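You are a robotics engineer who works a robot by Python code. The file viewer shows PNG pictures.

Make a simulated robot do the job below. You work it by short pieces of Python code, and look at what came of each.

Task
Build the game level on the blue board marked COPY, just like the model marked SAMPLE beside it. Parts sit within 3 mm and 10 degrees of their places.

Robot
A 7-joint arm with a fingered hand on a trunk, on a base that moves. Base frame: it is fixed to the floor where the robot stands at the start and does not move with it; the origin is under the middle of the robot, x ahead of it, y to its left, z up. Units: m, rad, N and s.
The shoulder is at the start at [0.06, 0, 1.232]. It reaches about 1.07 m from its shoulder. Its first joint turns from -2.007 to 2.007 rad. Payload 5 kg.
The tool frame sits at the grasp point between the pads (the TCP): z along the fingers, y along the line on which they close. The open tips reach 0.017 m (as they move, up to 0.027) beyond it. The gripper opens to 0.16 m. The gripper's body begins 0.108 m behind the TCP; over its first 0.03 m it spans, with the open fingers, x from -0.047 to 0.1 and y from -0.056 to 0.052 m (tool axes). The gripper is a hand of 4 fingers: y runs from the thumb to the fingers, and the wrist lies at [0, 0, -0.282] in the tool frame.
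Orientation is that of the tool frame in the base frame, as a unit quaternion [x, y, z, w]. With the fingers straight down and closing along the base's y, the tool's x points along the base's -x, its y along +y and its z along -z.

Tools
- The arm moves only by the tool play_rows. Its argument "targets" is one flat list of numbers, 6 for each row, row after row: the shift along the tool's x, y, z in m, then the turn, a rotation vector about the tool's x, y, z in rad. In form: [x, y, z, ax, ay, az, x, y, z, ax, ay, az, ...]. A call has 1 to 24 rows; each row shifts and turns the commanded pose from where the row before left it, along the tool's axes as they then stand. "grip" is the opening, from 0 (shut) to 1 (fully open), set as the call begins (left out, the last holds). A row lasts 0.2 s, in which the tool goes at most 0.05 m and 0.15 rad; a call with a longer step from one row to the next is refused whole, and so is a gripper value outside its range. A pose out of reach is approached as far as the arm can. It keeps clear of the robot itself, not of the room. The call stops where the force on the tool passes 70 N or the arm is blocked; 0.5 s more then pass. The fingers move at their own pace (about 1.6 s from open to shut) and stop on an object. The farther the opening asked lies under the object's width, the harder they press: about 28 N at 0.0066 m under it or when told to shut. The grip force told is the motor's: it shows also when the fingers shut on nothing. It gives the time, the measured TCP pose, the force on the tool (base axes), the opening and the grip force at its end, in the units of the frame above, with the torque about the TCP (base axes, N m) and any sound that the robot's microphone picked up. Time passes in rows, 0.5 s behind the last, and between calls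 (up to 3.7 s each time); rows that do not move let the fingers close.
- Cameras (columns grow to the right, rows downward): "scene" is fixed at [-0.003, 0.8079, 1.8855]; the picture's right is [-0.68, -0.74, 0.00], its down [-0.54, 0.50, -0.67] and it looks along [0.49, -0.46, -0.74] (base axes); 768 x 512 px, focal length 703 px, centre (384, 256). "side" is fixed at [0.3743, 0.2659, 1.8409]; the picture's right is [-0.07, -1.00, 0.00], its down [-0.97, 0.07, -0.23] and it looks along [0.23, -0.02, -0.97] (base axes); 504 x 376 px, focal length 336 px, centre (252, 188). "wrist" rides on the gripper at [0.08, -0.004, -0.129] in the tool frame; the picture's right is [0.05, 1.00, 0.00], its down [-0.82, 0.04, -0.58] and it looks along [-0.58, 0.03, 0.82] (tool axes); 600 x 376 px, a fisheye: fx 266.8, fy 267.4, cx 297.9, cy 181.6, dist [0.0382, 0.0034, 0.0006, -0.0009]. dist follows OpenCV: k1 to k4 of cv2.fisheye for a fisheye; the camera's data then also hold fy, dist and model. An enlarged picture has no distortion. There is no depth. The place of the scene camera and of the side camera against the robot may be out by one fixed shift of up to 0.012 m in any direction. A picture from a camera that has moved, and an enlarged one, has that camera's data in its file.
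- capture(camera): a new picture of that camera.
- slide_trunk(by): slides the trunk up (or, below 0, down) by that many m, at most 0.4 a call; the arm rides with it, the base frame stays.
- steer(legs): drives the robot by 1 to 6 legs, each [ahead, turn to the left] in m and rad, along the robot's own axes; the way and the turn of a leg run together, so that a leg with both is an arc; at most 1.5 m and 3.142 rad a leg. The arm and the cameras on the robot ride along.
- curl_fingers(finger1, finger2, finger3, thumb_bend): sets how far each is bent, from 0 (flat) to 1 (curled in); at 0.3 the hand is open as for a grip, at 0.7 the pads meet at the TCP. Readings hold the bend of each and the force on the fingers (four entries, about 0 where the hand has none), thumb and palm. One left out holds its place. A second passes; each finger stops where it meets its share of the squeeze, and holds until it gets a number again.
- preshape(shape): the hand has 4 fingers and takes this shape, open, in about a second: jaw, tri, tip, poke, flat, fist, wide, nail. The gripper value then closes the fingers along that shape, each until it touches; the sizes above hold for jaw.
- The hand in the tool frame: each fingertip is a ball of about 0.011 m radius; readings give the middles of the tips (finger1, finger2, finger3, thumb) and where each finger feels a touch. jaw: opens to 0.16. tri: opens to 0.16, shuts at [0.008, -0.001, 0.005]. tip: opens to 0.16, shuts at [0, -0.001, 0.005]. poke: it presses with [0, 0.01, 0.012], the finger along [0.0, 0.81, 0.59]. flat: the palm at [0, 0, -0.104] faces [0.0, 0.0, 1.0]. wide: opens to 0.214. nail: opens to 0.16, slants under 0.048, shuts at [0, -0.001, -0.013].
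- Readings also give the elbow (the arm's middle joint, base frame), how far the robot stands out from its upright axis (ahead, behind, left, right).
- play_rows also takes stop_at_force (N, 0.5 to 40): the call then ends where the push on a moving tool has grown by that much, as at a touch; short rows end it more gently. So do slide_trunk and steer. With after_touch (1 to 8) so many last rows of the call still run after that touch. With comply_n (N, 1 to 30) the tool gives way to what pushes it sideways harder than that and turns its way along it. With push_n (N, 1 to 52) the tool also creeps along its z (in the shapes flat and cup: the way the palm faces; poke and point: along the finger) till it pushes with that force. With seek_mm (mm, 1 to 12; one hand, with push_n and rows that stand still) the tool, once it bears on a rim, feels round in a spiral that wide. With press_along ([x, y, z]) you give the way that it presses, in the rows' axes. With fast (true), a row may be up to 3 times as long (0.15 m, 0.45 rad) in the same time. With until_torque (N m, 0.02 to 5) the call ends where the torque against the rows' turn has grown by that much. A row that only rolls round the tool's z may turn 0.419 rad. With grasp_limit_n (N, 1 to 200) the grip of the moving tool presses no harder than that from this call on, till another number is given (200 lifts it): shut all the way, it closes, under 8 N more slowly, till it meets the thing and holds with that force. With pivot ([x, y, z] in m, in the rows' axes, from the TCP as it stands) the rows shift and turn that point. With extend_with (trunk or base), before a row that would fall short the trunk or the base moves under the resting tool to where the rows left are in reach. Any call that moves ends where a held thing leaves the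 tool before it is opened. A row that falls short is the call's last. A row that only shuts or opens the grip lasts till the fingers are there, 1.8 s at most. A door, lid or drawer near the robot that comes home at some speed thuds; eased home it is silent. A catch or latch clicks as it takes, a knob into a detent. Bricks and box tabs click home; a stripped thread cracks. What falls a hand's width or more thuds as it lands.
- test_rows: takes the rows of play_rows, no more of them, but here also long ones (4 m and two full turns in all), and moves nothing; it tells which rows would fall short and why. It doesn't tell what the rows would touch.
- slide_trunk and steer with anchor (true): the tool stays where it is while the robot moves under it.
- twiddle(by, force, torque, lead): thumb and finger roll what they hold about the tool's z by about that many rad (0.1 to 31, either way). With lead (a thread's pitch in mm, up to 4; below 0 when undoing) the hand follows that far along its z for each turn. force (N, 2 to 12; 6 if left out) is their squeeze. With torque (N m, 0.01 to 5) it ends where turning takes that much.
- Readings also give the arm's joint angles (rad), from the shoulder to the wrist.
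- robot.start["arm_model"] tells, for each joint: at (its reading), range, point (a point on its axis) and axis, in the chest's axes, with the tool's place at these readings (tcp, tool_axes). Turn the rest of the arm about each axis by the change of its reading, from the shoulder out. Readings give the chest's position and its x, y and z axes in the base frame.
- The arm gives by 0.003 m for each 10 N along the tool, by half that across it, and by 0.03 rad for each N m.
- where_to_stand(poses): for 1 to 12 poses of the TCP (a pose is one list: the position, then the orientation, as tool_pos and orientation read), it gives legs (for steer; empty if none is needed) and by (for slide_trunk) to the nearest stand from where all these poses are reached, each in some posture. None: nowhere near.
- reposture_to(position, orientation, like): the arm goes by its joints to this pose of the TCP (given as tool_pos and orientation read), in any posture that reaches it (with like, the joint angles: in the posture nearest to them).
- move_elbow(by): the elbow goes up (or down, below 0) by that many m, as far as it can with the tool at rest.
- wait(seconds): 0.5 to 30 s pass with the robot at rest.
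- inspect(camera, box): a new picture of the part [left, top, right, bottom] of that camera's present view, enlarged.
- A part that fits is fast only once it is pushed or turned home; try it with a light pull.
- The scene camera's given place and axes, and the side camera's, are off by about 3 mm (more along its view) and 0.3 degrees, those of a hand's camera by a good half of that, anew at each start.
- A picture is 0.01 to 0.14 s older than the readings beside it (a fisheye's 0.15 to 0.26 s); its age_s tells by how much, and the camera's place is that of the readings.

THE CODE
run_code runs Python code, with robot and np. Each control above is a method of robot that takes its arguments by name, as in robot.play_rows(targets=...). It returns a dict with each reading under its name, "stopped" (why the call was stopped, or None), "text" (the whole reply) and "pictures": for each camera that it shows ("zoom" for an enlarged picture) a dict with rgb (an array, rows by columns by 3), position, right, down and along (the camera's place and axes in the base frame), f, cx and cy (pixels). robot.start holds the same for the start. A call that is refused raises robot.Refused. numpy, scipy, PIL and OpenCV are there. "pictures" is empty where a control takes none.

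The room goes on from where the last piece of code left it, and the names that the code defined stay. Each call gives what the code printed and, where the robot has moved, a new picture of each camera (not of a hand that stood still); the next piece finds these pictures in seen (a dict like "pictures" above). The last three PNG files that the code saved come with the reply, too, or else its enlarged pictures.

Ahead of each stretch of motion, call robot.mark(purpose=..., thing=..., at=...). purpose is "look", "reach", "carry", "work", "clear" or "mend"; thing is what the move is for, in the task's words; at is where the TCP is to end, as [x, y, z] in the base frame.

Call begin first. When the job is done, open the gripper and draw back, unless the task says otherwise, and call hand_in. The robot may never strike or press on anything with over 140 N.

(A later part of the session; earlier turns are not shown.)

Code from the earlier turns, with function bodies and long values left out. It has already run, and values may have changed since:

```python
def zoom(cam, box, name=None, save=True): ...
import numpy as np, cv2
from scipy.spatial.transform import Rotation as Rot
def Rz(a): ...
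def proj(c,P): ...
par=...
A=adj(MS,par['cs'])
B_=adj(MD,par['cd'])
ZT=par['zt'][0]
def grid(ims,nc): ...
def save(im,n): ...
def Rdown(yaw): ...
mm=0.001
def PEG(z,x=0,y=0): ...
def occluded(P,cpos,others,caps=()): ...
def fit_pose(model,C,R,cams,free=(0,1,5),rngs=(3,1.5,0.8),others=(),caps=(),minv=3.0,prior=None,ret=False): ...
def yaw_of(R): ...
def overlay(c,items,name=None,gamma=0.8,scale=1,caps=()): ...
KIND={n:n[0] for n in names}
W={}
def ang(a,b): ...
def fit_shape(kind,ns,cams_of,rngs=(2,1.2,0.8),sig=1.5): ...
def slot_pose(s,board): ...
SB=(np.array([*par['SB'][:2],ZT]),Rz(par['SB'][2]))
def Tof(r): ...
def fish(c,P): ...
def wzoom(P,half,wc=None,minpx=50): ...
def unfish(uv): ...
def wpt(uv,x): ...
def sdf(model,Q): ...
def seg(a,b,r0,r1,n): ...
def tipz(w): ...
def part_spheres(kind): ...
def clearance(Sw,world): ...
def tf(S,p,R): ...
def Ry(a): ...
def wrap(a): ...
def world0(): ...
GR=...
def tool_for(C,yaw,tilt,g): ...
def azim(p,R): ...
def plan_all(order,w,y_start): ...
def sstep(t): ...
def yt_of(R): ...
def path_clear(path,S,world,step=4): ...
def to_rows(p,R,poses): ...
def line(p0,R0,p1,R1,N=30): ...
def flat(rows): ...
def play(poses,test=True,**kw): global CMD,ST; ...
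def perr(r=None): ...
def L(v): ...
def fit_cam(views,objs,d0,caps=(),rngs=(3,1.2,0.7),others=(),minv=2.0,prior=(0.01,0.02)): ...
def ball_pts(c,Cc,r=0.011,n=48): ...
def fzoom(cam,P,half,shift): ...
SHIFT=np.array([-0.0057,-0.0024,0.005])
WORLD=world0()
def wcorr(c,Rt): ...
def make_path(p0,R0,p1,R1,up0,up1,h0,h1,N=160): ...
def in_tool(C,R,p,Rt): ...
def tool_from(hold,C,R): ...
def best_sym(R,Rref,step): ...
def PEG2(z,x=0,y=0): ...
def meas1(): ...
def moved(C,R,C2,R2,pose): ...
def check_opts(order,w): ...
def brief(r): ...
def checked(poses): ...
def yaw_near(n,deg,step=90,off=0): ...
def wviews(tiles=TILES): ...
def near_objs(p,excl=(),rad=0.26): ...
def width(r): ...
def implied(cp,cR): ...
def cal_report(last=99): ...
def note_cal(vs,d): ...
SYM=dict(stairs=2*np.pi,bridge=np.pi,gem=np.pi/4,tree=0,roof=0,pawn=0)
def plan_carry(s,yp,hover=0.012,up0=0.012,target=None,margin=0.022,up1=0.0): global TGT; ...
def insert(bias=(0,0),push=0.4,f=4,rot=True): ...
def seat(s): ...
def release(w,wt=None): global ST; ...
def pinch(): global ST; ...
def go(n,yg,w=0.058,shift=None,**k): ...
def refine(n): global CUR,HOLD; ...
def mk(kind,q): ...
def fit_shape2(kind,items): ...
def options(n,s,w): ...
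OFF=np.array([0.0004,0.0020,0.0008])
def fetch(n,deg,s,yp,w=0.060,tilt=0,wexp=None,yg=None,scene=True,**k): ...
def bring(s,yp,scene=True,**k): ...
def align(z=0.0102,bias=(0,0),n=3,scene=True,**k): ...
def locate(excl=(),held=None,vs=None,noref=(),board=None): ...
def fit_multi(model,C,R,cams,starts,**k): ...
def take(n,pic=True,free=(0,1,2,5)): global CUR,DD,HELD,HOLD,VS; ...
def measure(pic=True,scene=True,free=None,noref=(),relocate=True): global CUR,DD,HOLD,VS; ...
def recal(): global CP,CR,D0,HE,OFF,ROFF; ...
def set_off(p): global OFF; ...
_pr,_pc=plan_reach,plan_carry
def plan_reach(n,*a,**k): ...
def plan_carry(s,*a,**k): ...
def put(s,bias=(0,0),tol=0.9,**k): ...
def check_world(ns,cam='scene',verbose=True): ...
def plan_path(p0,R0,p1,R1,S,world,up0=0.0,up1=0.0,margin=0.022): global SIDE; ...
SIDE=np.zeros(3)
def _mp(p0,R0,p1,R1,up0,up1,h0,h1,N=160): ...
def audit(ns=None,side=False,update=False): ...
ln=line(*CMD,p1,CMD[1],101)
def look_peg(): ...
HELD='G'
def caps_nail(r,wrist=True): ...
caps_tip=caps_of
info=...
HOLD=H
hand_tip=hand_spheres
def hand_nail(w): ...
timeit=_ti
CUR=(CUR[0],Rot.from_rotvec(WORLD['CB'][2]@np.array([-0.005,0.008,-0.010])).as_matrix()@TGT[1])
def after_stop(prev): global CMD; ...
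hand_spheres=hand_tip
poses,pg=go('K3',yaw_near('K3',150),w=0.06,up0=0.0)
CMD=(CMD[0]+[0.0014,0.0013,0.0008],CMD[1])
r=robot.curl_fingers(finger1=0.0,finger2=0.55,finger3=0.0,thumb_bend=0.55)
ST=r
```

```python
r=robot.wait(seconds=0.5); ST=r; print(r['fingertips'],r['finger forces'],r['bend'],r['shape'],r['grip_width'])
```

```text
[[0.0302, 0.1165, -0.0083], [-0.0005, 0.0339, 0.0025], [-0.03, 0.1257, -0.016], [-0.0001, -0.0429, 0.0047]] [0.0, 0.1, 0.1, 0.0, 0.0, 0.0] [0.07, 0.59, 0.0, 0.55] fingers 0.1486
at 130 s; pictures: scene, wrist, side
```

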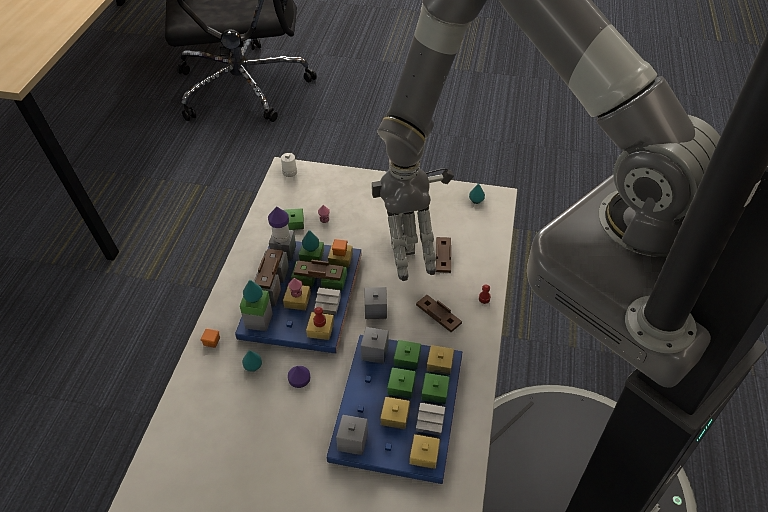

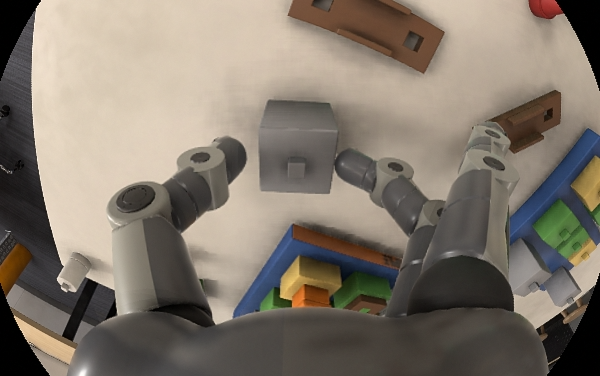

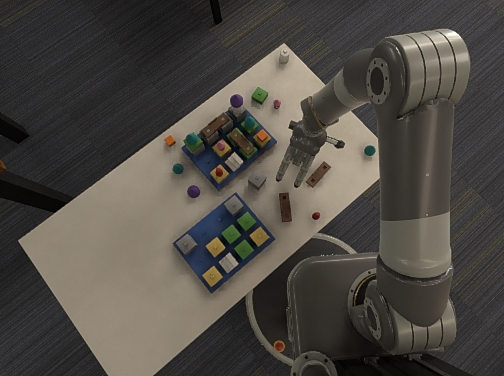

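```python
r=pinch(); print(r['fingertips']); assert abs(width(r)-0.040)<0.005 and r['finger forces'][1]>2
assert r['bend'][0]<0.1 and r['bend'][2]<0.1
info=take('K3'); assert info['inl']>40
bring('k22',216); print(ST['fingertips'])
```

```text
t 131.6 [0.736, 0.0684, 0.7965] err mm [2.1 0.8 1. ] mrad [-0.7 -2.7 -2.1] w 0.1327 F [0.09, -0.03, 0.55] bend [0.09, 0.59, 0.0, 0.62] ff [0.1, 3.3, 0.1, 0.0, 3.6, 0.0] q [-0.091, 0.881, 0.063, 2.004, -0.267, 0.3, -2.382]  
[-0.0004, 0.0326, 0.0063] [-0.0009, -0.0304, 0.0055] [None, [0.0, 0.025, 0.0055], None, [0.0001, -0.0186, 0.0047]]
[[0.0296, 0.1137, -0.0059], [-0.0004, 0.0326, 0.0063], [-0.03, 0.1257, -0.016], [-0.0009, -0.0304, 0.0055]]
moved [-1.9  3.  -1.1] [ 0.  0. -3.] {'n': [71], 'med': 0.042, 'inl': 67, 'sc': np.float64(49.3)} hold [ 1.1  2.6 46.6]
carry k22 yaw -143.9 h (0.02, 0.19, 0) rows 14 zmax 0.914 seat clearance (np.float64(0.006486276719246845), 'g12_', np.int64(0))
t 135.1 [0.5271, 0.3564, 0.8312] err mm [1.4 1.1 0.3] mrad [-2.8  2.8  2.7] w 0.1354 F [-0.09, -0.01, -0.59] bend [0.08, 0.59, 0.0, 0.63] ff [0.1, 3.4, 0.0, 0.0, 3.5, 0.1] q [-0.761, 0.782, 0.216, 2.119, -0.632, 0.337, -2.416]  
cam [-0.4 -0.2  0.  -4.7  1.5 -0.7] 647 805 0.113
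slip [-0.4 -0.3  0.3] [ 10. -11.  -0.] hold [ 0.7  2.3 46.9]
WRIST uvz [ 1.   -0.55 11.84] rot [5.7 9.4 2.9] {'n': [69], 'med': 0.026, 'inl': 66, 'sc': np.float64(60.6)}
SCENE uvz [ 1.16 -0.53 11.84] {'n': [74], 'med': 0.061, 'inl': 69}
yaw -144 [0.527 0.356 0.832] vs cmd [1.5 1.  0.7] [-4.1  2.5  2.5] vs meas [ 0.1 -0.1  0.4] [-1.3 -0.2 -0.3]
[[0.0295, 0.1164, -0.0076], [-0.0004, 0.0326, 0.0063], [-0.03, 0.1257, -0.016], [-0.0009, -0.0304, 0.0055]]
at 135 s; pictures: scene, wrist, side, o1.png
```

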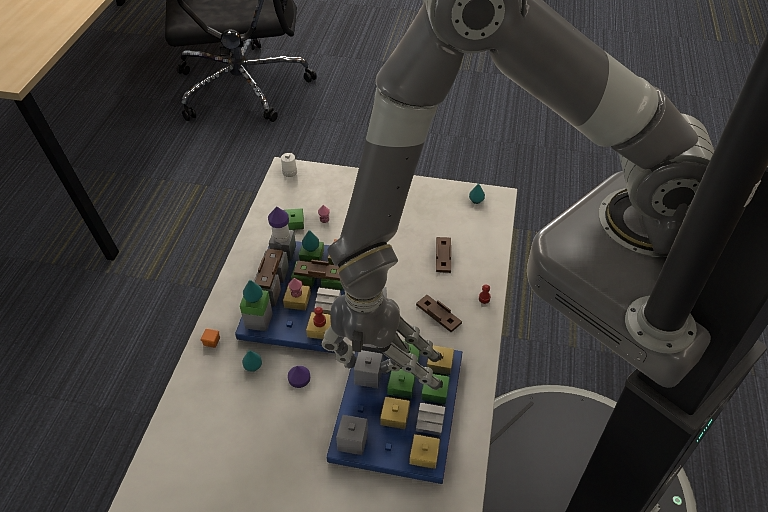

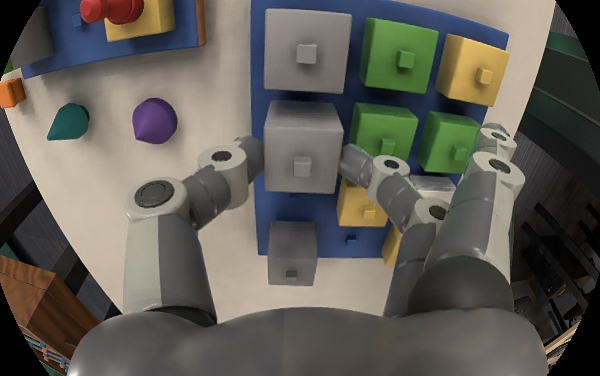

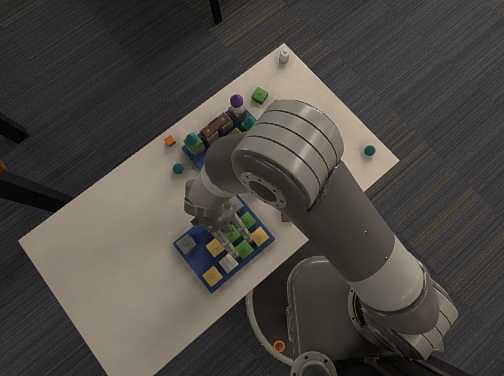

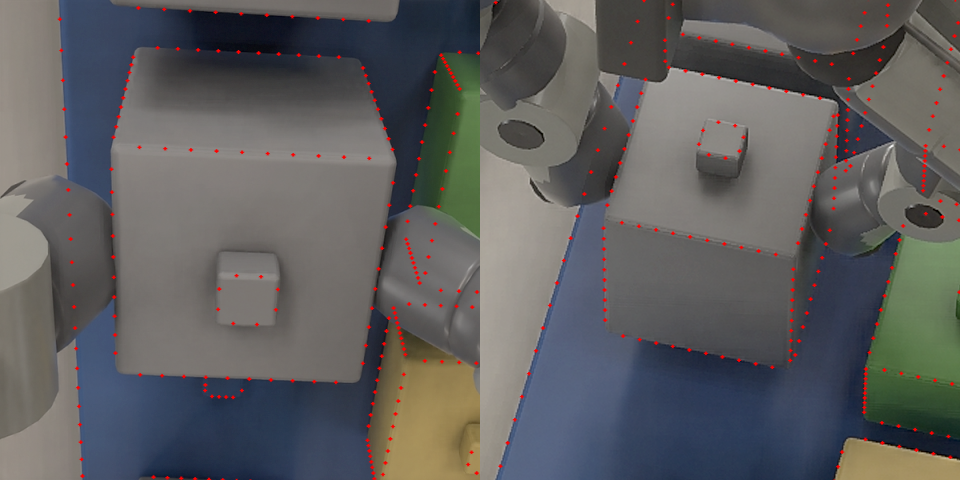

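```python
_ins=insert
def insert(*a,**k):
    global CMD
    prev=CMD; e=np.array(ST['tool_pos'])-CMD[0]
    C,R=CUR; Cs,Rs=TGT; b=k.get('bias',(0,0))
    if not SYM.get(HELD,1): Rs=best_sym(Rs,R,0)
    end=moved(C,R,Cs+WORLD['CB'][2]@np.array([b[0],b[1],0])*mm,Rs if k.get('rot',True) else R,CMD)
    r=_ins(*a,**k)
    if r['stopped']: CMD=(np.r_[end[0][:2],r['tool_pos'][2]-e[2]-0.0003],end[1])
    return r
put('k22')
IDLE2=False
fetch('K4',139,'k21',216); print(ST['fingertips'])
```

```text
t 136.9 [0.5273, 0.3589, 0.8192] err mm [1.8 2.  0.6] mrad [-5.3  3.7  3.8] w 0.1354 F [0.28, 0.28, -0.8] bend [0.08, 0.59, 0.0, 0.63] ff [0.0, 3.5, 0.0, 0.0, 3.6, 0.1] q [-0.784, 0.815, 0.201, 2.098, -0.639, 0.335, -2.4]  
cam [-0.1 -1.3  0.7 -4.9  0.4 -1.5] 620 759 0.109
slip [-0.1 -0.2 -0.3] [  2. -16.   1.] hold [ 0.6  2.1 46.6]
WRIST uvz [-0.09 -0.27  0.21] rot [ 1.6 14.3  0.6] {'n': [71], 'med': 0.082, 'inl': 68, 'sc': np.float64(50.5)}
SEATED k22
reach K4 h (0.07, 0.07, 0) rows 15 zmax 0.881 end clearance (np.float64(-0.01053594412200048), 'k23_')
open [-0.0001, 0.0395, 0.0057] [0.0001, -0.0429, 0.0043] [0.1, 0.0, 0.0, 0.0, 0.0, 0.1]
t 141.7 [0.6512, 0.2247, 0.7994] err mm [3.5 1.2 4.7] mrad [31.1 18.6 -3.5] w 0.157 F [1.2, -1.4, 8.3] bend [0.01, 0.55, 0.0, 0.55] ff [0.6, 0.0, 8.3, 0.0, 0.1, 0.1] q [-0.454, 0.855, 0.07, 2.082, -0.131, 0.243, -1.915]  
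Traceback (most recent call last):
  File "code75", line 14, in <module>
    fetch('K4',139,'k21',216); print(ST['fingertips'])
    ~~~~~^^^^^^^^^^^^^^^^^^^^
  File "code50", line 8, in fetch
    assert not r['stopped'] and max(r['finger forces'])<3,(r.get('touch'))
           ^^^^^^^^^^^^^^^^^^^^^^^^^^^^^^^^^^^^^^^^^^^^^^
AssertionError: [[0.0212, 0.1141, -0.0224], None, [-0.0278, 0.1337, -0.0177], None]
at 142 s; pictures: scene, wrist, side, o1.png
```

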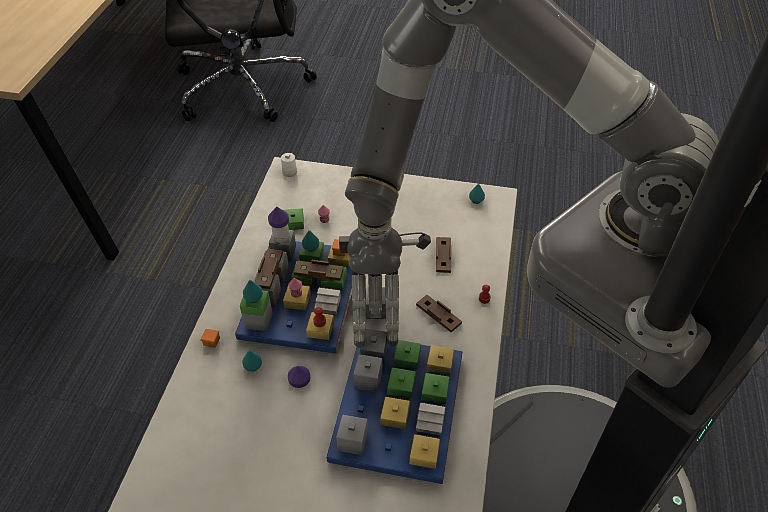

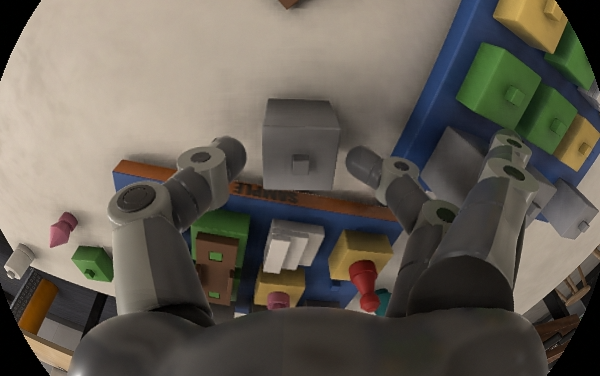

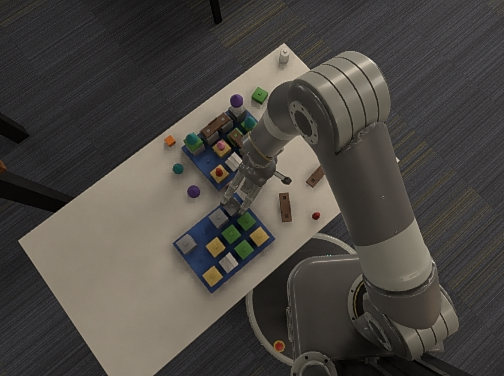

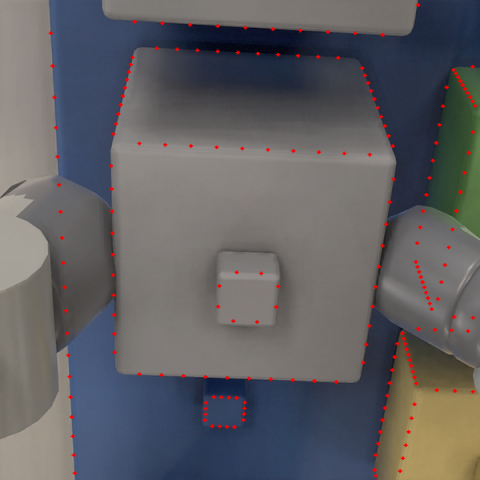

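```python
def Rx(a):
    c,s=np.cos(a),np.sin(a); return np.array([[1,0,0],[0,c,-s],[0,s,c]])
wo={a:b for a,b in WORLD.items() if a!='K4'}
for a in (-8,-10,-12,8):
    R1=CMD[1]@Rx(np.radians(a)); print(a,clearance(tf(hand_spheres(0.06)[0],CMD[0]+OFF,R1),wo), (CMD[0]+R1@[0,0.125,-0.015]).round(3))
R1=CMD[1]@Rx(np.radians(-10)); assert clearance(tf(hand_spheres(0.06)[0],CMD[0]+OFF,R1),wo)[0]>0.006
robot.mark(purpose='mend',thing='grey block',at=L(CMD[0]+OFF))
ln=line(*CMD,CMD[0]+[0,0,-0.001],R1,101); poses=[ln[int(100*sstep((i+1)/4))] for i in range(4)]
r=play(poses+[poses[-1]]*2,test=False); brief(r); print(r.get('touch'),r['fingertips'])
check_world(['CB','K4','S_y00','S_pawn']); o=audit(['k23_','k22_','g13_','y00_','g02_'])
save(fzoom('scene',WORLD['k23_'][1]+[0,0,0.04],0.1,SHIFT)['rgb'],'o1.png')
```

```text
-8 (np.float64(-0.009624198314201943), 'k23_', np.int64(40)) [0.556 0.303 0.827]
-10 (np.float64(-0.006502445349274129), 'k23_', np.int64(40)) [0.557 0.302 0.831]
-12 (np.float64(-0.00265108591142775), 'k23_', np.int64(40)) [0.558 0.302 0.835]
8 (np.float64(-0.010581720254571396), 'k23_', np.int64(40)) [0.553 0.306 0.792]
Traceback (most recent call last):
  File "code76", line 7, in <module>
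    R1=CMD[1]@Rx(np.radians(-10)); assert clearance(tf(hand_spheres(0.06)[0],CMD[0]+OFF,R1),wo)[0]>0.006
                                          ^^^^^^^^^^^^^^^^^^^^^^^^^^^^^^^^^^^^^^^^^^^^^^^^^^^^^^^^^^^^^^
AssertionError
at 142 s; pictures: none, as the robot has not moved
```

```python
for dg in (49,229,-41):
    yg=yaw_near('K4',dg); p,Rt=tool_for(WORLD['K4'][1],yg,0,GR['K']); print(dg,clearance(tf(hand_spheres(0.06)[0],p,Rt),wo),np.degrees(wrap(yg-azim(p,Rt)[0])))
for a in (-14,-16):
    R1=CMD[1]@Rx(np.radians(a)); print(a,clearance(tf(hand_spheres(0.06)[0],CMD[0]+OFF,R1),wo))
```

```text
49 (np.float64(-0.002789722552410917), 'S_y00', np.int64(28)) 17.766402134985196
229 (np.float64(0.01137503775392674), 'S_s01', np.int64(17)) -162.2335978650148
-41 (np.float64(0.007806448214955212), 'S_y03', np.int64(28)) -72.2335978650148
-14 (np.float64(0.0013184375727609866), 'k23_', np.int64(40))
-16 (np.float64(0.005297575708518269), 'k23_', np.int64(40))
at 142 s; pictures: none, as the robot has not moved
```

```python
def custom_path(p0,R0,p1,y1,up0,up1,h,N=120,e1=np.zeros(3)):
    y0,e0=yt_of(R0); y0=y1-wrap(y1-y0) if abs(wrap(y1-y0))<3 else y0
    Z=np.array([0,0,1.]); a=p0+Z*up0; d=p1+Z*up1; out=[(p0+Z*up0*t,R0) for t in np.linspace(0,1,12,endpoint=False)]
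    for t in np.linspace(0,1,N):
        s=sstep(t); out.append((a*(1-t)**3+3*(a+Z*h)*t*(1-t)**2+3*(d+Z*h)*t*t*(1-t)+d*t**3,Rdown(y0+(y1-y0)*s)@Rot.from_rotvec(e0+(e1-e0)*s).as_matrix()))
    R1=out[-1][1]; return out+[(d-Z*up1*t,R1) for t in np.linspace(0,1,13)[1:]]
yg=yaw_near('K4',229); pg,Rg=tool_for(WORLD['K4'][1],yg,0,GR['K']); set_off(pg)
path=custom_path(CMD[0]+OFF,CMD[1],pg,yg,0.04,0.028,0.012)
cs=path_clear(path,hand_spheres(0.06)[0],WORLD,6); print([(round(c[0]*1000),c[1]) for c in cs])
poses=[(p-OFF,R) for p,R in timeit(path,v=0.03,acc=0.012)]; print(len(poses))
t=robot.test_rows(targets=flat(to_rows(*CMD,poses)))['text']; print(t)
if t.startswith('every row is in reach') and min(c[0] for c in cs[2:])>0.005:
    robot.mark(purpose='mend',thing='grey block',at=L(pg))
    r=play(poses,test=False); brief(r); print(r.get('touch'))
    check_world(['CB','S_y00','S_pawn']); o=audit(['k23_','k22_','g13_','y00_','g02_'])
save(fzoom('scene',WORLD['k23_'][1]+[0,0,0.04],0.1,SHIFT)['rgb'],'o1.png')
```

```text
[(-11, 'k23_'), (-8, 'k23_'), (12, 'k23_'), (13, 'k23_'), (12, 'k23_'), (9, 'k23_'), (9, 'k23_'), (9, 'k23_'), (12, 'k23_'), (18, 'k23_'), (23, 'k23_'), (25, 'K4'), (24, 'K4'), (23, 'K4'), (23, 'K4'), (22, 'K4'), (22, 'K4'), (21, 'K4'), (20, 'K4'), (19, 'K4'), (18, 'K4'), (17, 'K4'), (14, 'K4'), (8, 'K4'), (8, 'K4')]
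17
every row is in reach
fingertips at the last pose, as now bent (base frame): [[0.59, 0.11, 0.81], [0.623, 0.194, 0.789], [0.539, 0.143, 0.82], [0.677, 0.257, 0.791]]
STOPPED stopped in row 3: the held thing left the tool; the commanded pose is now the measured one
t 142.6 [0.6512, 0.2254, 0.8023] err mm [0. 0. 0.] mrad [0. 0. 0.] w 0.1587 F [0.8, -0.2, 1.7] bend [0.0, 0.55, 0.0, 0.55] ff [0.0, 0.0, 1.9, 0.0, 0.0, 0.0] q [-0.445, 0.846, 0.077, 2.086, -0.133, 0.25, -1.913] stopped in row 3: the held thing left the tool; the commanded pose is now the measured one 
[None, None, [-0.0263, 0.1306, -0.0117], None]
{'CB': (array([-0.2,  0.1]), 80, 102), 'S_y00': (array([-0.3,  0.2]), 81, 85), 'S_pawn': (array([-0.2,  0.3]), 100, 134)}
k23_ stored [0.  0.4 0. ] seen [-0.5 -0.2  0. ] yaw 1.3 {'n': [73], 'med': 0.13, 'inl': 54}
k22_ stored [-0.1 -0.3  0. ] seen [-0.2 -0.2  0. ] yaw 0.3 {'n': [98], 'med': 0.081, 'inl': 90}
g13_ stored [-0.   0.3  0. ] seen [-0.2  0.4  0. ] yaw -0.1 {'n': [92], 'med': 0.088, 'inl': 88}
y00_ stored [-0.   0.2  0. ] seen [-0.1 -0.1  0. ] yaw -0.2 {'n': [87], 'med': 0.078, 'inl': 75}
g02_ stored [-0.2  0.4  0. ] seen [-0.   0.4  0. ] yaw 0.4 {'n': [98], 'med': 0.113, 'inl': 76}
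at 143 s; pictures: scene, wrist, side, o1.png
```

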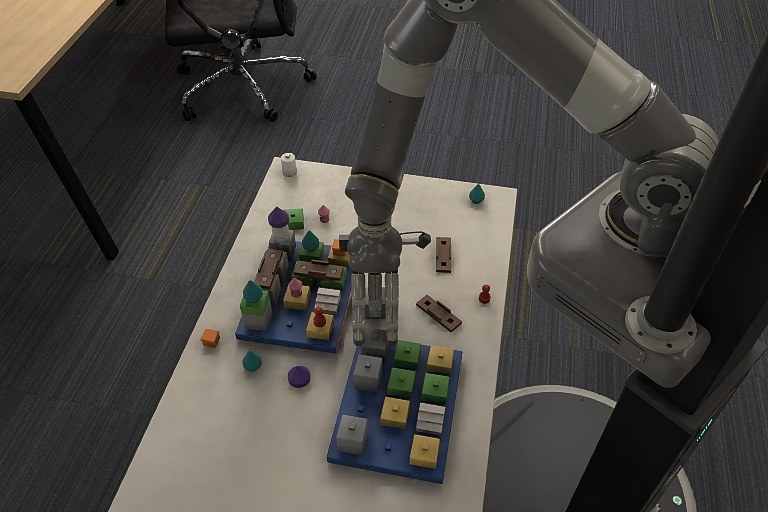

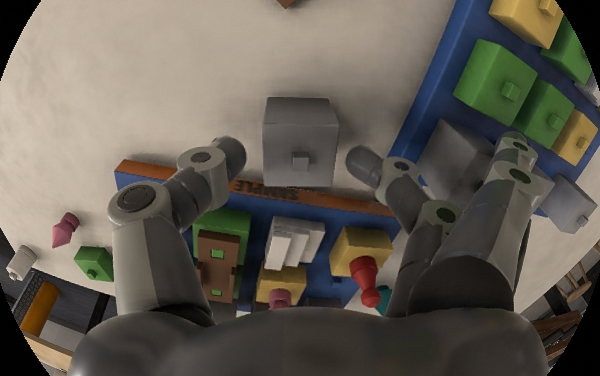

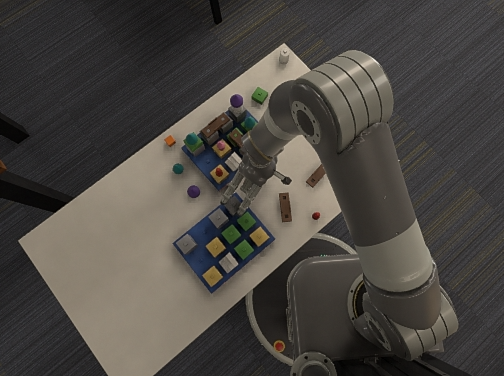

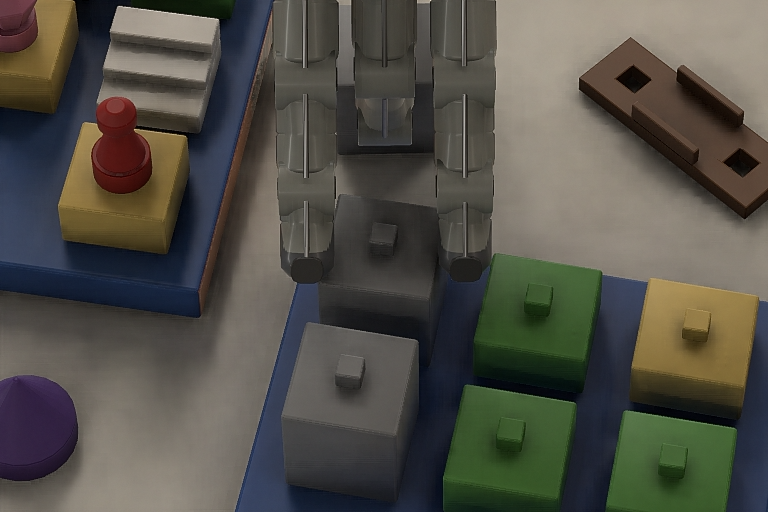

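```python
print(yt_of(CMD[1]))
OFF=np.array([0.0005,0.0003,0.0006])
path=custom_path(CMD[0]+OFF,CMD[1],pg,yg,0.038,0.03,0.012)
cs=path_clear(path,hand_spheres(0.06)[0],WORLD,6); print([(round(c[0]*1000)) for c in cs])
poses=[(p-OFF,R) for p,R in timeit(path,v=0.03,acc=0.012)]; checked(poses)
r=play(poses,test=False); brief(r); print(r.get('touch'))
if not r['stopped']:
    check_world(['CB']); o=audit(['k23_','k22_'])
save(zoom('wrist',[200,70,400,230])['rgb'][::2,::2],'o1.png')
```

```text
(np.float64(2.4133698666186145), array([-0.0408, -0.0117,  0.0002]))
[-6, 5, 23, 24, 22, 20, 18, 18, 19, 24, 28, 29, 28, 27, 26, 25, 24, 23, 22, 21, 19, 18, 15, 8, 8]
t 146.6 [0.647, 0.2255, 0.7946] err mm [-1.5  0.7 -0.1] mrad [-13.3  -1.4   2.1] w 0.1583 F [0.3, 0.8, 0.5] bend [0.0, 0.55, 0.0, 0.55] ff [0.1, 0.1, 0.0, 0.1, 0.0, 0.0] q [-0.278, 0.897, 0.297, 2.084, -1.018, 0.351, -2.716]  
None
{'CB': (array([-0.2,  0.1]), 78, 102)}
k23_ stored [0.  0.4 0. ] seen [-0.5 -0.1  0. ] yaw 2.0 {'n': [81], 'med': 0.098, 'inl': 70}
k22_ stored [-0.1 -0.3  0. ] seen [-0.2 -0.2  0. ] yaw 0.3 {'n': [97], 'med': 0.069, 'inl': 91}
at 147 s; pictures: scene, wrist, side, o1.png
```

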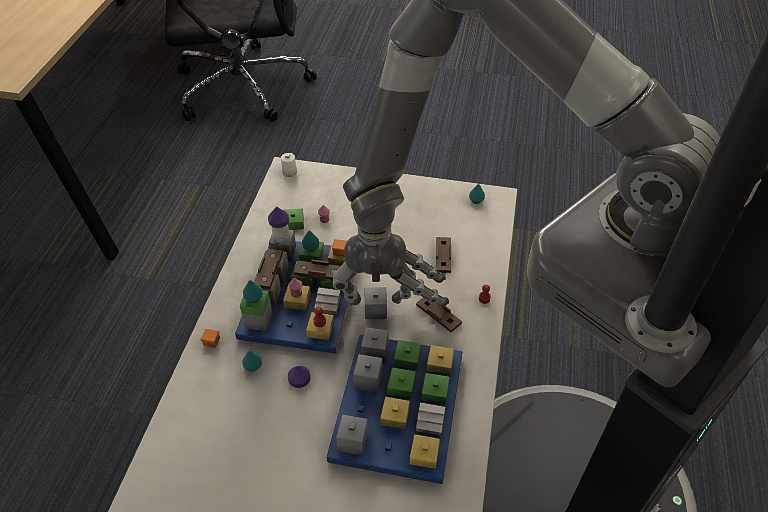

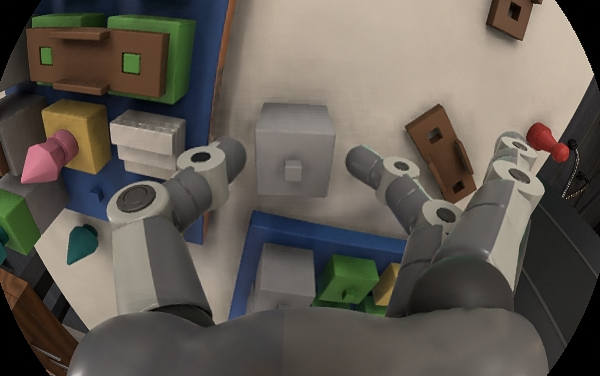

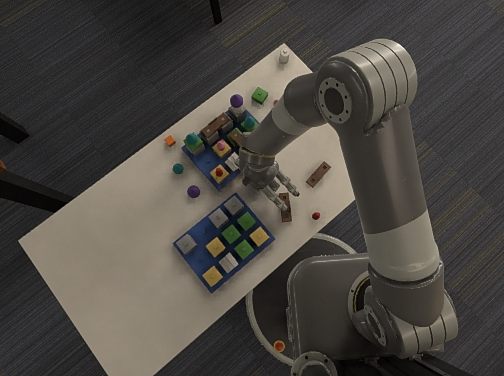

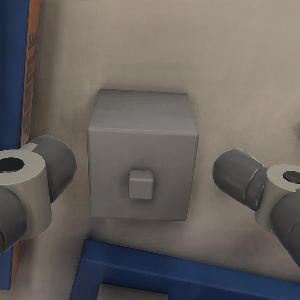

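```python
CMD=Tof(ST)
QREL=np.radians(198)
def _mp(p0,R0,p1,R1,up0,up1,h0,h1,N=160):
    y0,e0=yt_of(R0); y1,e1=yt_of(R1)
    a0=azim(p0,R0)[0]; a1=azim(p1,R1)[0]; y0=a0+QREL+wrap(y0-a0-QREL); y1=a1+wrap(y1-a1)
    Z=np.array([0,0,1.]); a=p0+Z*up0; d=p1+Z*up1; b=a+Z*h0; c=d+Z*h1
    out=[(p0+Z*up0*t,R0) for t in np.linspace(0,1,12,endpoint=False)] if up0>0 else []
    t=np.linspace(0,1,N); s=sstep(t); T=t[:,None]
    P=a*(1-T)**3+3*b*T*(1-T)**2+3*c*T*T*(1-T)+d*T**3+SIDE*(4*s*(1-s))[:,None]
    E=Rot.from_rotvec(e0+(e1-e0)*s[:,None]).as_matrix(); Y=Rot.from_euler('z',(y0+(y1-y0)*s)[:,None]).as_matrix()@Rdown(0)
    out+=list(zip(P,Y@E))
    if up1>0: out+=[(d-Z*up1*t,R1) for t in np.linspace(0,1,13)[1:]]
    return out
_play=play
def play(poses,sync=None,**k):
    global QREL,CMD
    p0=CMD[0]; r=_play(poses,**k)
    for p,R in poses: QREL=QREL+wrap(yt_of(R)[0]-azim(p,R)[0]-QREL)
    if not r['stopped'] and np.linalg.norm(poses[-1][0]-p0)>0.08 and max(r['finger forces'][0],r['finger forces'][2])<1:
        p,R=Tof(r); print('  raw',perr()); CMD=(CMD[0]+0.4*(p-CMD[0]),Rot.from_rotvec(0.4*Rot.from_matrix(R@CMD[1].T).as_rotvec()).as_matrix()@CMD[1])
    return r
def set_off(p):
    global OFF
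    OFF=np.array([-0.0002,0.0003,0.0007])
def end_check(S,p,R,excl=(),lim=0.003,tips=(0,1,14,15)):
    w={a:b for a,b in WORLD.items() if a not in excl}; Sw=tf(S,p,R); Sw[list(tips),2]+=0.005; c=clearance(Sw,w)
    if c[0]<lim: raise RuntimeError('end pose too close: %s'%(c,))
    return c
def plan_reach(n,yg,tilt=0,g=None,ow=None,**k):
    set_off(0); g=g or GR[KIND[n]]; ow=ow or g[0]+0.014
    end_check(hand_spheres(ow)[0],*tool_for(WORLD[n][1],yg,np.radians(tilt),g),excl=[n])
    return _pr(n,yg,tilt=tilt,g=g,ow=ow,**k)
def plan_carry(s,yp,wrel=0.016,**k):
    set_off(0); out=_pc(s,yp,**k); print('  end',end_check(hand_spheres(max(width(ST),0)+0.004+wrel)[0],*tool_from(HOLD,*TGT))); return out
r=pinch(); print(r['fingertips']); assert abs(width(r)-0.040)<0.005 and r['finger forces'][1]>2
WORLD['K4']=(WORLD['K4'][0],WORLD['K4'][1],WORLD['K4'][2])
info=take('K4'); assert info['inl']>40
bring('k21',216)
```

```text
t 147.6 [0.6469, 0.2258, 0.7947] err mm [-0.1  0.3  0.1] mrad [0. 0. 0.] w 0.1458 F [0.07, -0.24, 0.11] bend [0.0, 0.59, 0.0, 0.62] ff [0.0, 5.2, 0.0, 0.1, 5.4, 0.1] q [-0.279, 0.897, 0.297, 2.086, -1.018, 0.349, -2.714]  
[0.0003, 0.0325, 0.0068] [-0.0005, -0.0298, 0.0043] [None, [-0.0005, 0.0249, 0.0058], None, [0.0001, -0.0184, 0.0049]]
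[[0.03, 0.1257, -0.0172], [0.0003, 0.0325, 0.0068], [-0.03, 0.1269, -0.017], [-0.0005, -0.0298, 0.0043]]
moved [-2.4 -0.2 -1.6] [0. 0. 3.] {'n': [72], 'med': 0.099, 'inl': 58, 'sc': np.float64(41.3)} hold [ 0.   1.3 44. ]
carry k21 yaw -144.0 h (0.1, 0.14, 0) rows 12 zmax 0.910 seat clearance (np.float64(0.003981676505782484), 'y11_', np.int64(0))
  end (np.float64(0.008385543958237904), 'y11_', np.int64(0))
  raw err mm [ 0.9 -1.9 -2.3] mrad [ 4.2 -4.   6.2]
t 150.7 [0.4911, 0.4049, 0.8258] err mm [ 0.5 -1.2 -1.4] mrad [ 2.5 -2.4  3.7] w 0.1449 F [-0.33, -0.06, -0.76] bend [0.0, 0.59, 0.0, 0.63] ff [0.0, 5.5, 0.0, 0.0, 5.5, 0.0] q [-0.756, 0.85, 0.377, 2.047, -0.93, 0.459, -2.107]  
cam [ 0.4 -0.9  0.4 -4.4  0.6 -0.5] 629 787 0.098
slip [ 0.1  1.5 -0.3] [-5. -6.  3.] hold [ 0.1  2.8 43.7]
WRIST uvz [ 1.44 -3.32 10.69] rot [0.9 5.9 2.9] {'n': [71], 'med': 0.031, 'inl': 71, 'sc': np.float64(63.9)}
SCENE uvz [ 1.23 -3.05 10.69] {'n': [60], 'med': 0.108, 'inl': 50}
yaw -144 [0.489 0.405 0.827] vs cmd [-1.4 -1.2  0. ] [ 1.8 -3.   3. ] vs meas [-2.  -0.1  1.4] [-0.8 -0.6 -0.7]
at 151 s; pictures: scene, wrist, side, o1.png
```

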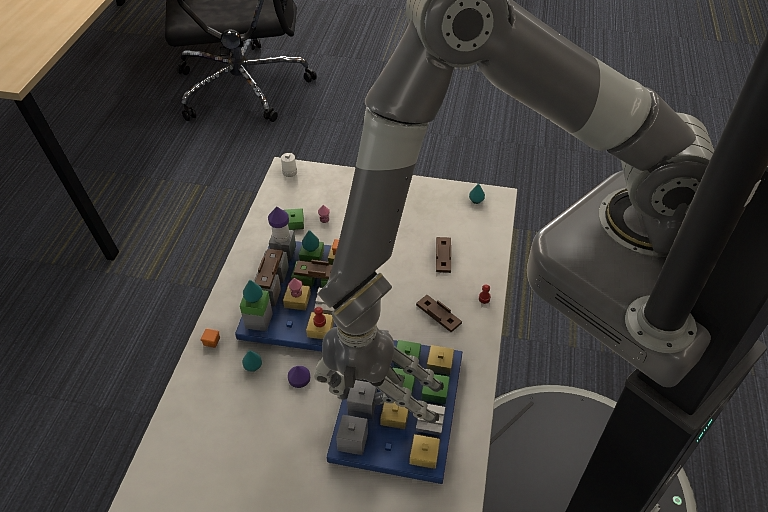

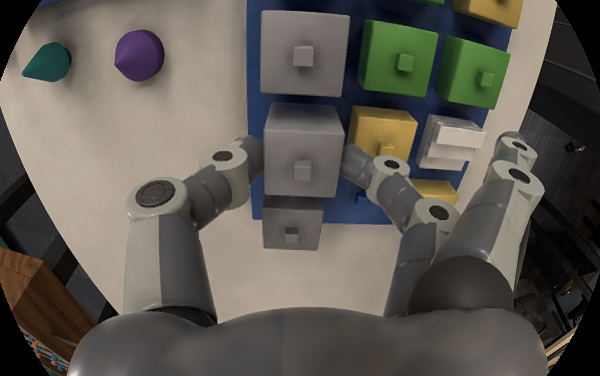

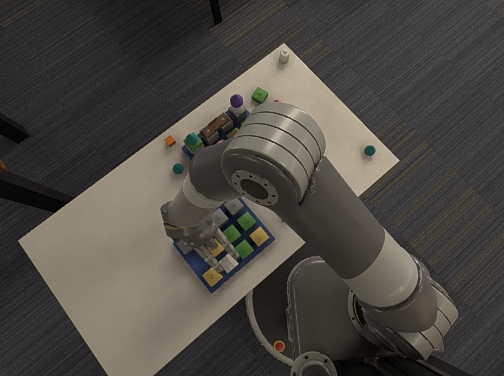

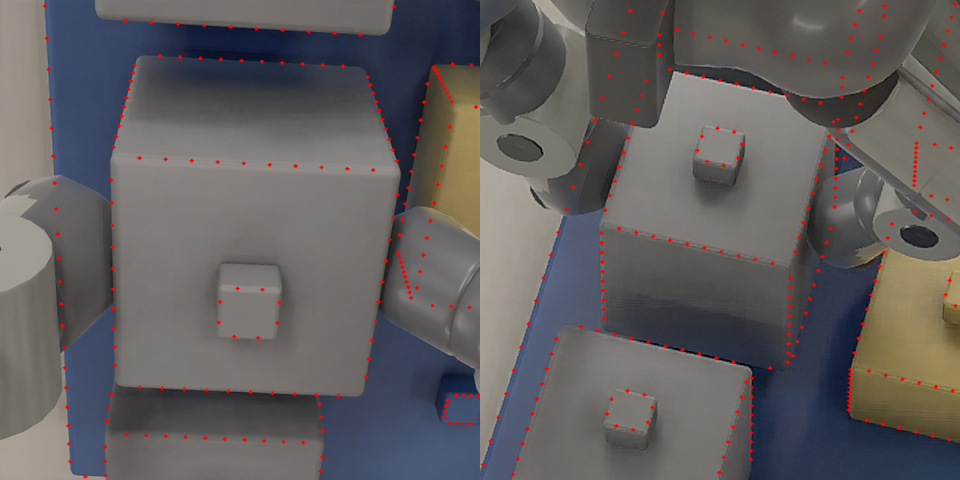

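```python
def _ins(bias=(0,0),push=0.4,f=4,rot=True):
    C,R=CUR; Cs,Rs=TGT; Rc=WORLD['CB'][2]; h=(C-Cs)[2]*1000; lat=np.linalg.norm((C-Cs)[:2])*1000
    if not SYM.get(HELD,1): Rs=best_sym(Rs,R,0)
    hs=[x for x in (18,14,11,9,7.5,6,3.5,1.2) if x<h-1.0]+[-push]
    if lat>1.8 or h<9.5: hs=[max(min(h-0.5,11.5),9.7)]+[x for x in hs if x<11]
    poses=[moved(C,R,Cs+Rc@np.array([bias[0],bias[1],z])*mm,Rs if rot else R,CMD) for z in hs]
    poses+=[poses[-1]]*2
    r=play(poses,test=False,stop_at_force=f); brief(r); return r
put('k21'); print(ST.get('touch'))
GR.update(tree=(0.036,0.0165),roof=(0.042,0.0143),gem=(0.021,0.0175),pawn=(0.014,0.030),chest=(0.027,0.0148),tower=(0.034,0.032),bridge=(0.032,0.0147))
for ORDER in ([('gem','gem'),('chest','chest'),('tree1','t13'),('b1','bf'),('pawn','pawn'),('b2','bb'),('G1','g20'),('tree2','t20'),('tower','tower'),('roof','roof')],
              [('chest','chest'),('gem','gem'),('tree1','t13'),('b1','bf'),('pawn','pawn'),('b2','bb'),('G1','g20'),('tree2','t20'),('tower','tower'),('roof','roof')],
              [('pawn','pawn'),('b2','bb'),('gem','gem'),('chest','chest'),('tree1','t13'),('b1','bf'),('G1','g20'),('tree2','t20'),('tower','tower'),('roof','roof')]):
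    PLAN=plan_all(ORDER,WORLD,np.radians(216))
```

```text
t 152.7 [0.4932, 0.4074, 0.8153] err mm [ 0.9 -2.  -0.8] mrad [ 4.2 -6.8  4.9] w 0.1448 F [0.1, -0.23, -0.94] bend [0.0, 0.59, 0.0, 0.63] ff [0.1, 5.7, 0.0, 0.1, 5.4, 0.1] q [-0.778, 0.876, 0.36, 2.025, -0.942, 0.457, -2.091]  
cam [-0.6  0.7  1.3 -3.1 -0.5 -1.1] 617 755 0.101
slip [-0.   0.2  0.3] [-4. 10. -2.] hold [ 0.1  3.  43.9]
WRIST uvz [ 0.11  0.36 -0.51] rot [ -1.8 -12.5   5.2] {'n': [72], 'med': 0.077, 'inl': 69, 'sc': np.float64(52.5)}
SEATED k21
[None, [-0.0007, 0.0247, 0.0062], None, [0.0002, -0.0191, 0.0051]]
gem gem 9 yg -0 yp 81 tilt 0 c1 16 G1 c2 3 k21_ q -12 15
chest chest 2 yg 34 yp -54 tilt 0 c1 5 SB c2 11 y03_ q -10 -106
tree1 t13 120 yg -60 yp -69 tilt 0 c1 83 b1 c2 13 g12_ q -40 -118
b1 bf 4 yg -136 yp -54 tilt 0 c1 67 pawn c2 6 chest_ q -139 -114
pawn pawn 414 yg -60 yp -54 tilt -4 c1 48 b2 c2 15 bf_ q -71 -131
b2 bb 1 yg -88 yp 36 tilt 0 c1 40 t13_ c2 14 k21_ q -115 -23
G1 g20 8 yg -36 yp 36 tilt 0 c1 4 S_k23 c2 18 k20_ q -52 -33
tree2 t20 168 yg 75 yp 81 tilt 0 c1 15 SB c2 11 g20_ q 26 12
tower tower 22 yg 79 yp 81 tilt -20 c1 151 SB c2 26 bb_ q 70 21
roof roof 189 yg 75 yp 81 tilt 0 c1 23 SB c2 19 tower_ q 24 34
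20.80445125489394
chest chest 2 yg 124 yp -54 tilt 0 c1 22 S_t20 c2 11 y03_ q 80 -106
gem gem 9 yg -0 yp 81 tilt 0 c1 16 G1 c2 3 k21_ q -12 15
tree1 t13 120 yg -0 yp -24 tilt 0 c1 242 SB c2 13 g13_ q 20 -73
b1 bf 4 yg 44 yp -54 tilt 0 c1 45 SB c2 6 chest_ q 41 -114
pawn pawn 414 yg -60 yp -54 tilt -4 c1 48 b2 c2 15 bf_ q -71 -131
b2 bb 1 yg -88 yp 36 tilt 0 c1 40 t13_ c2 14 k21_ q -115 -23
G1 g20 8 yg -36 yp 36 tilt 0 c1 4 S_k23 c2 18 k20_ q -52 -33
tree2 t20 168 yg 75 yp 81 tilt 0 c1 15 SB c2 11 g20_ q 26 12
tower tower 22 yg 79 yp 81 tilt -20 c1 151 SB c2 26 bb_ q 70 21
roof roof 189 yg 75 yp 81 tilt 0 c1 23 SB c2 19 tower_ q 24 34
21.243426207805662
pawn pawn 414 yg 45 yp -39 tilt 4 c1 20 b2 c2 22 g02_ q 39 -119
b2 bb 1 yg -88 yp 36 tilt 0 c1 28 b1 c2 14 k21_ q -115 -23
gem gem 6 yg -0 yp 81 tilt 0 c1 16 G1 c2 3 k21_ q -12 15
chest chest 2 yg 34 yp -54 tilt 0 c1 5 SB c2 11 y03_ q -10 -106
tree1 t13 120 yg -60 yp -69 tilt 0 c1 83 b1 c2 13 g12_ q -40 -118
b1 bf 2 yg -136 yp -54 tilt 0 c1 103 SB c2 6 chest_ q -139 -114
G1 g20 8 yg -36 yp 36 tilt 0 c1 4 S_k23 c2 18 k20_ q -52 -33
tree2 t20 168 yg 75 yp 81 tilt 0 c1 15 SB c2 11 g20_ q 26 12
tower tower 22 yg 79 yp 81 tilt -20 c1 151 SB c2 26 bb_ q 70 21
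roof roof 189 yg 75 yp 81 tilt 0 c1 23 SB c2 19 tower_ q 24 34
21.212535294409495
at 153 s; pictures: scene, wrist, side, o1.png
```

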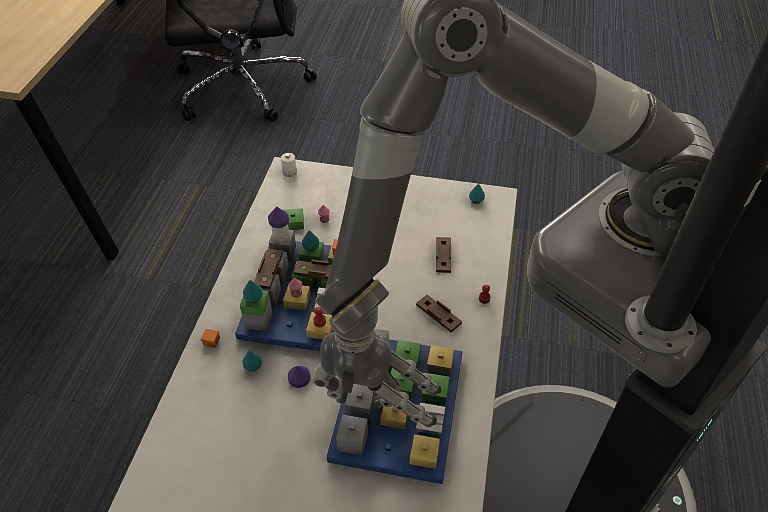

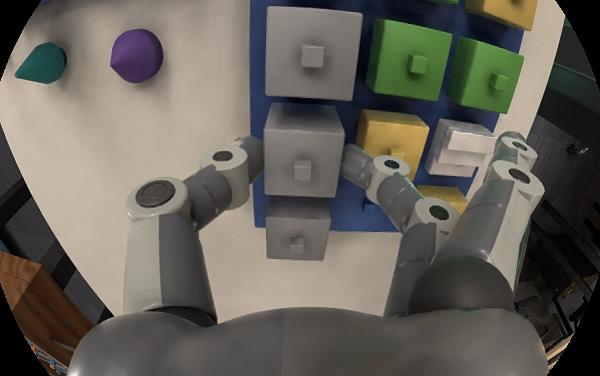

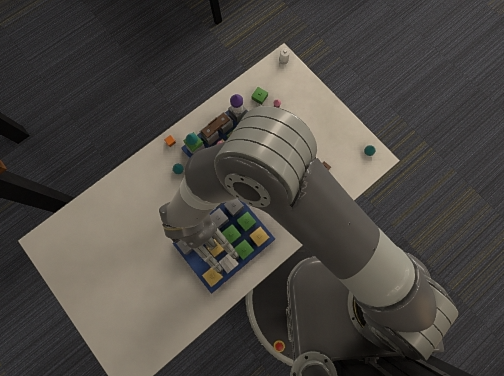

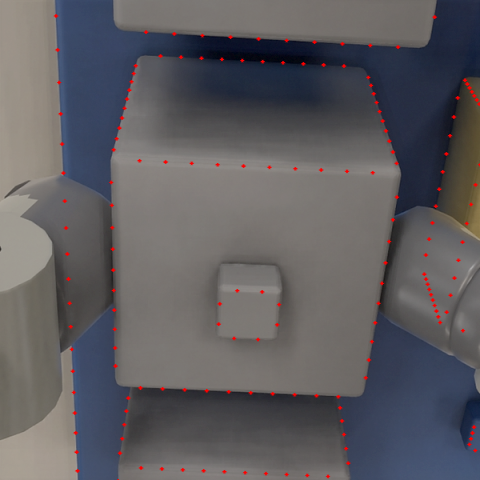

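```python
def topview(c,C,z,half=0.022,out=360,yaw=0.0):
    g=np.linspace(-half,half,out); X,Y=np.meshgrid(g,-g); R=Rz(yaw)
    P=np.c_[X.ravel(),Y.ravel(),np.zeros(out*out)]@R.T+[C[0],C[1],z]; u=proj(c,P)-0.5
    im=cv2.remap(c['rgb'],u[:,0].reshape(out,out).astype(np.float32),u[:,1].reshape(out,out).astype(np.float32),cv2.INTER_CUBIC)
    return (255*(im/255.)**0.7).astype(np.uint8)
thb=par['SB'][2]; Cg,_=slot_pose('gem',SB); Cc,_=slot_pose('chest',SB); ims=[]
for c in (A,B_):
    ims+=[topview(c,Cg,Cg[2]+0.0265,yaw=thb),topview(c,W['gem'][0],ZT+0.0265,yaw=0),topview(c,Cc,Cc[2]+0.0225,yaw=thb),topview(c,W['chest'][0],ZT+0.0225,yaw=yaw_of(W['chest'][1]))]
for im in ims:
    for a in np.arange(8)*np.pi/4: cv2.circle(im,(int(180+np.cos(a)*14/22*180),int(180-np.sin(a)*14/22*180)),2,(0,255,255),-1)
save(grid(ims,4),'o1.png')
```

```text
at 153 s; pictures: o1.png
```

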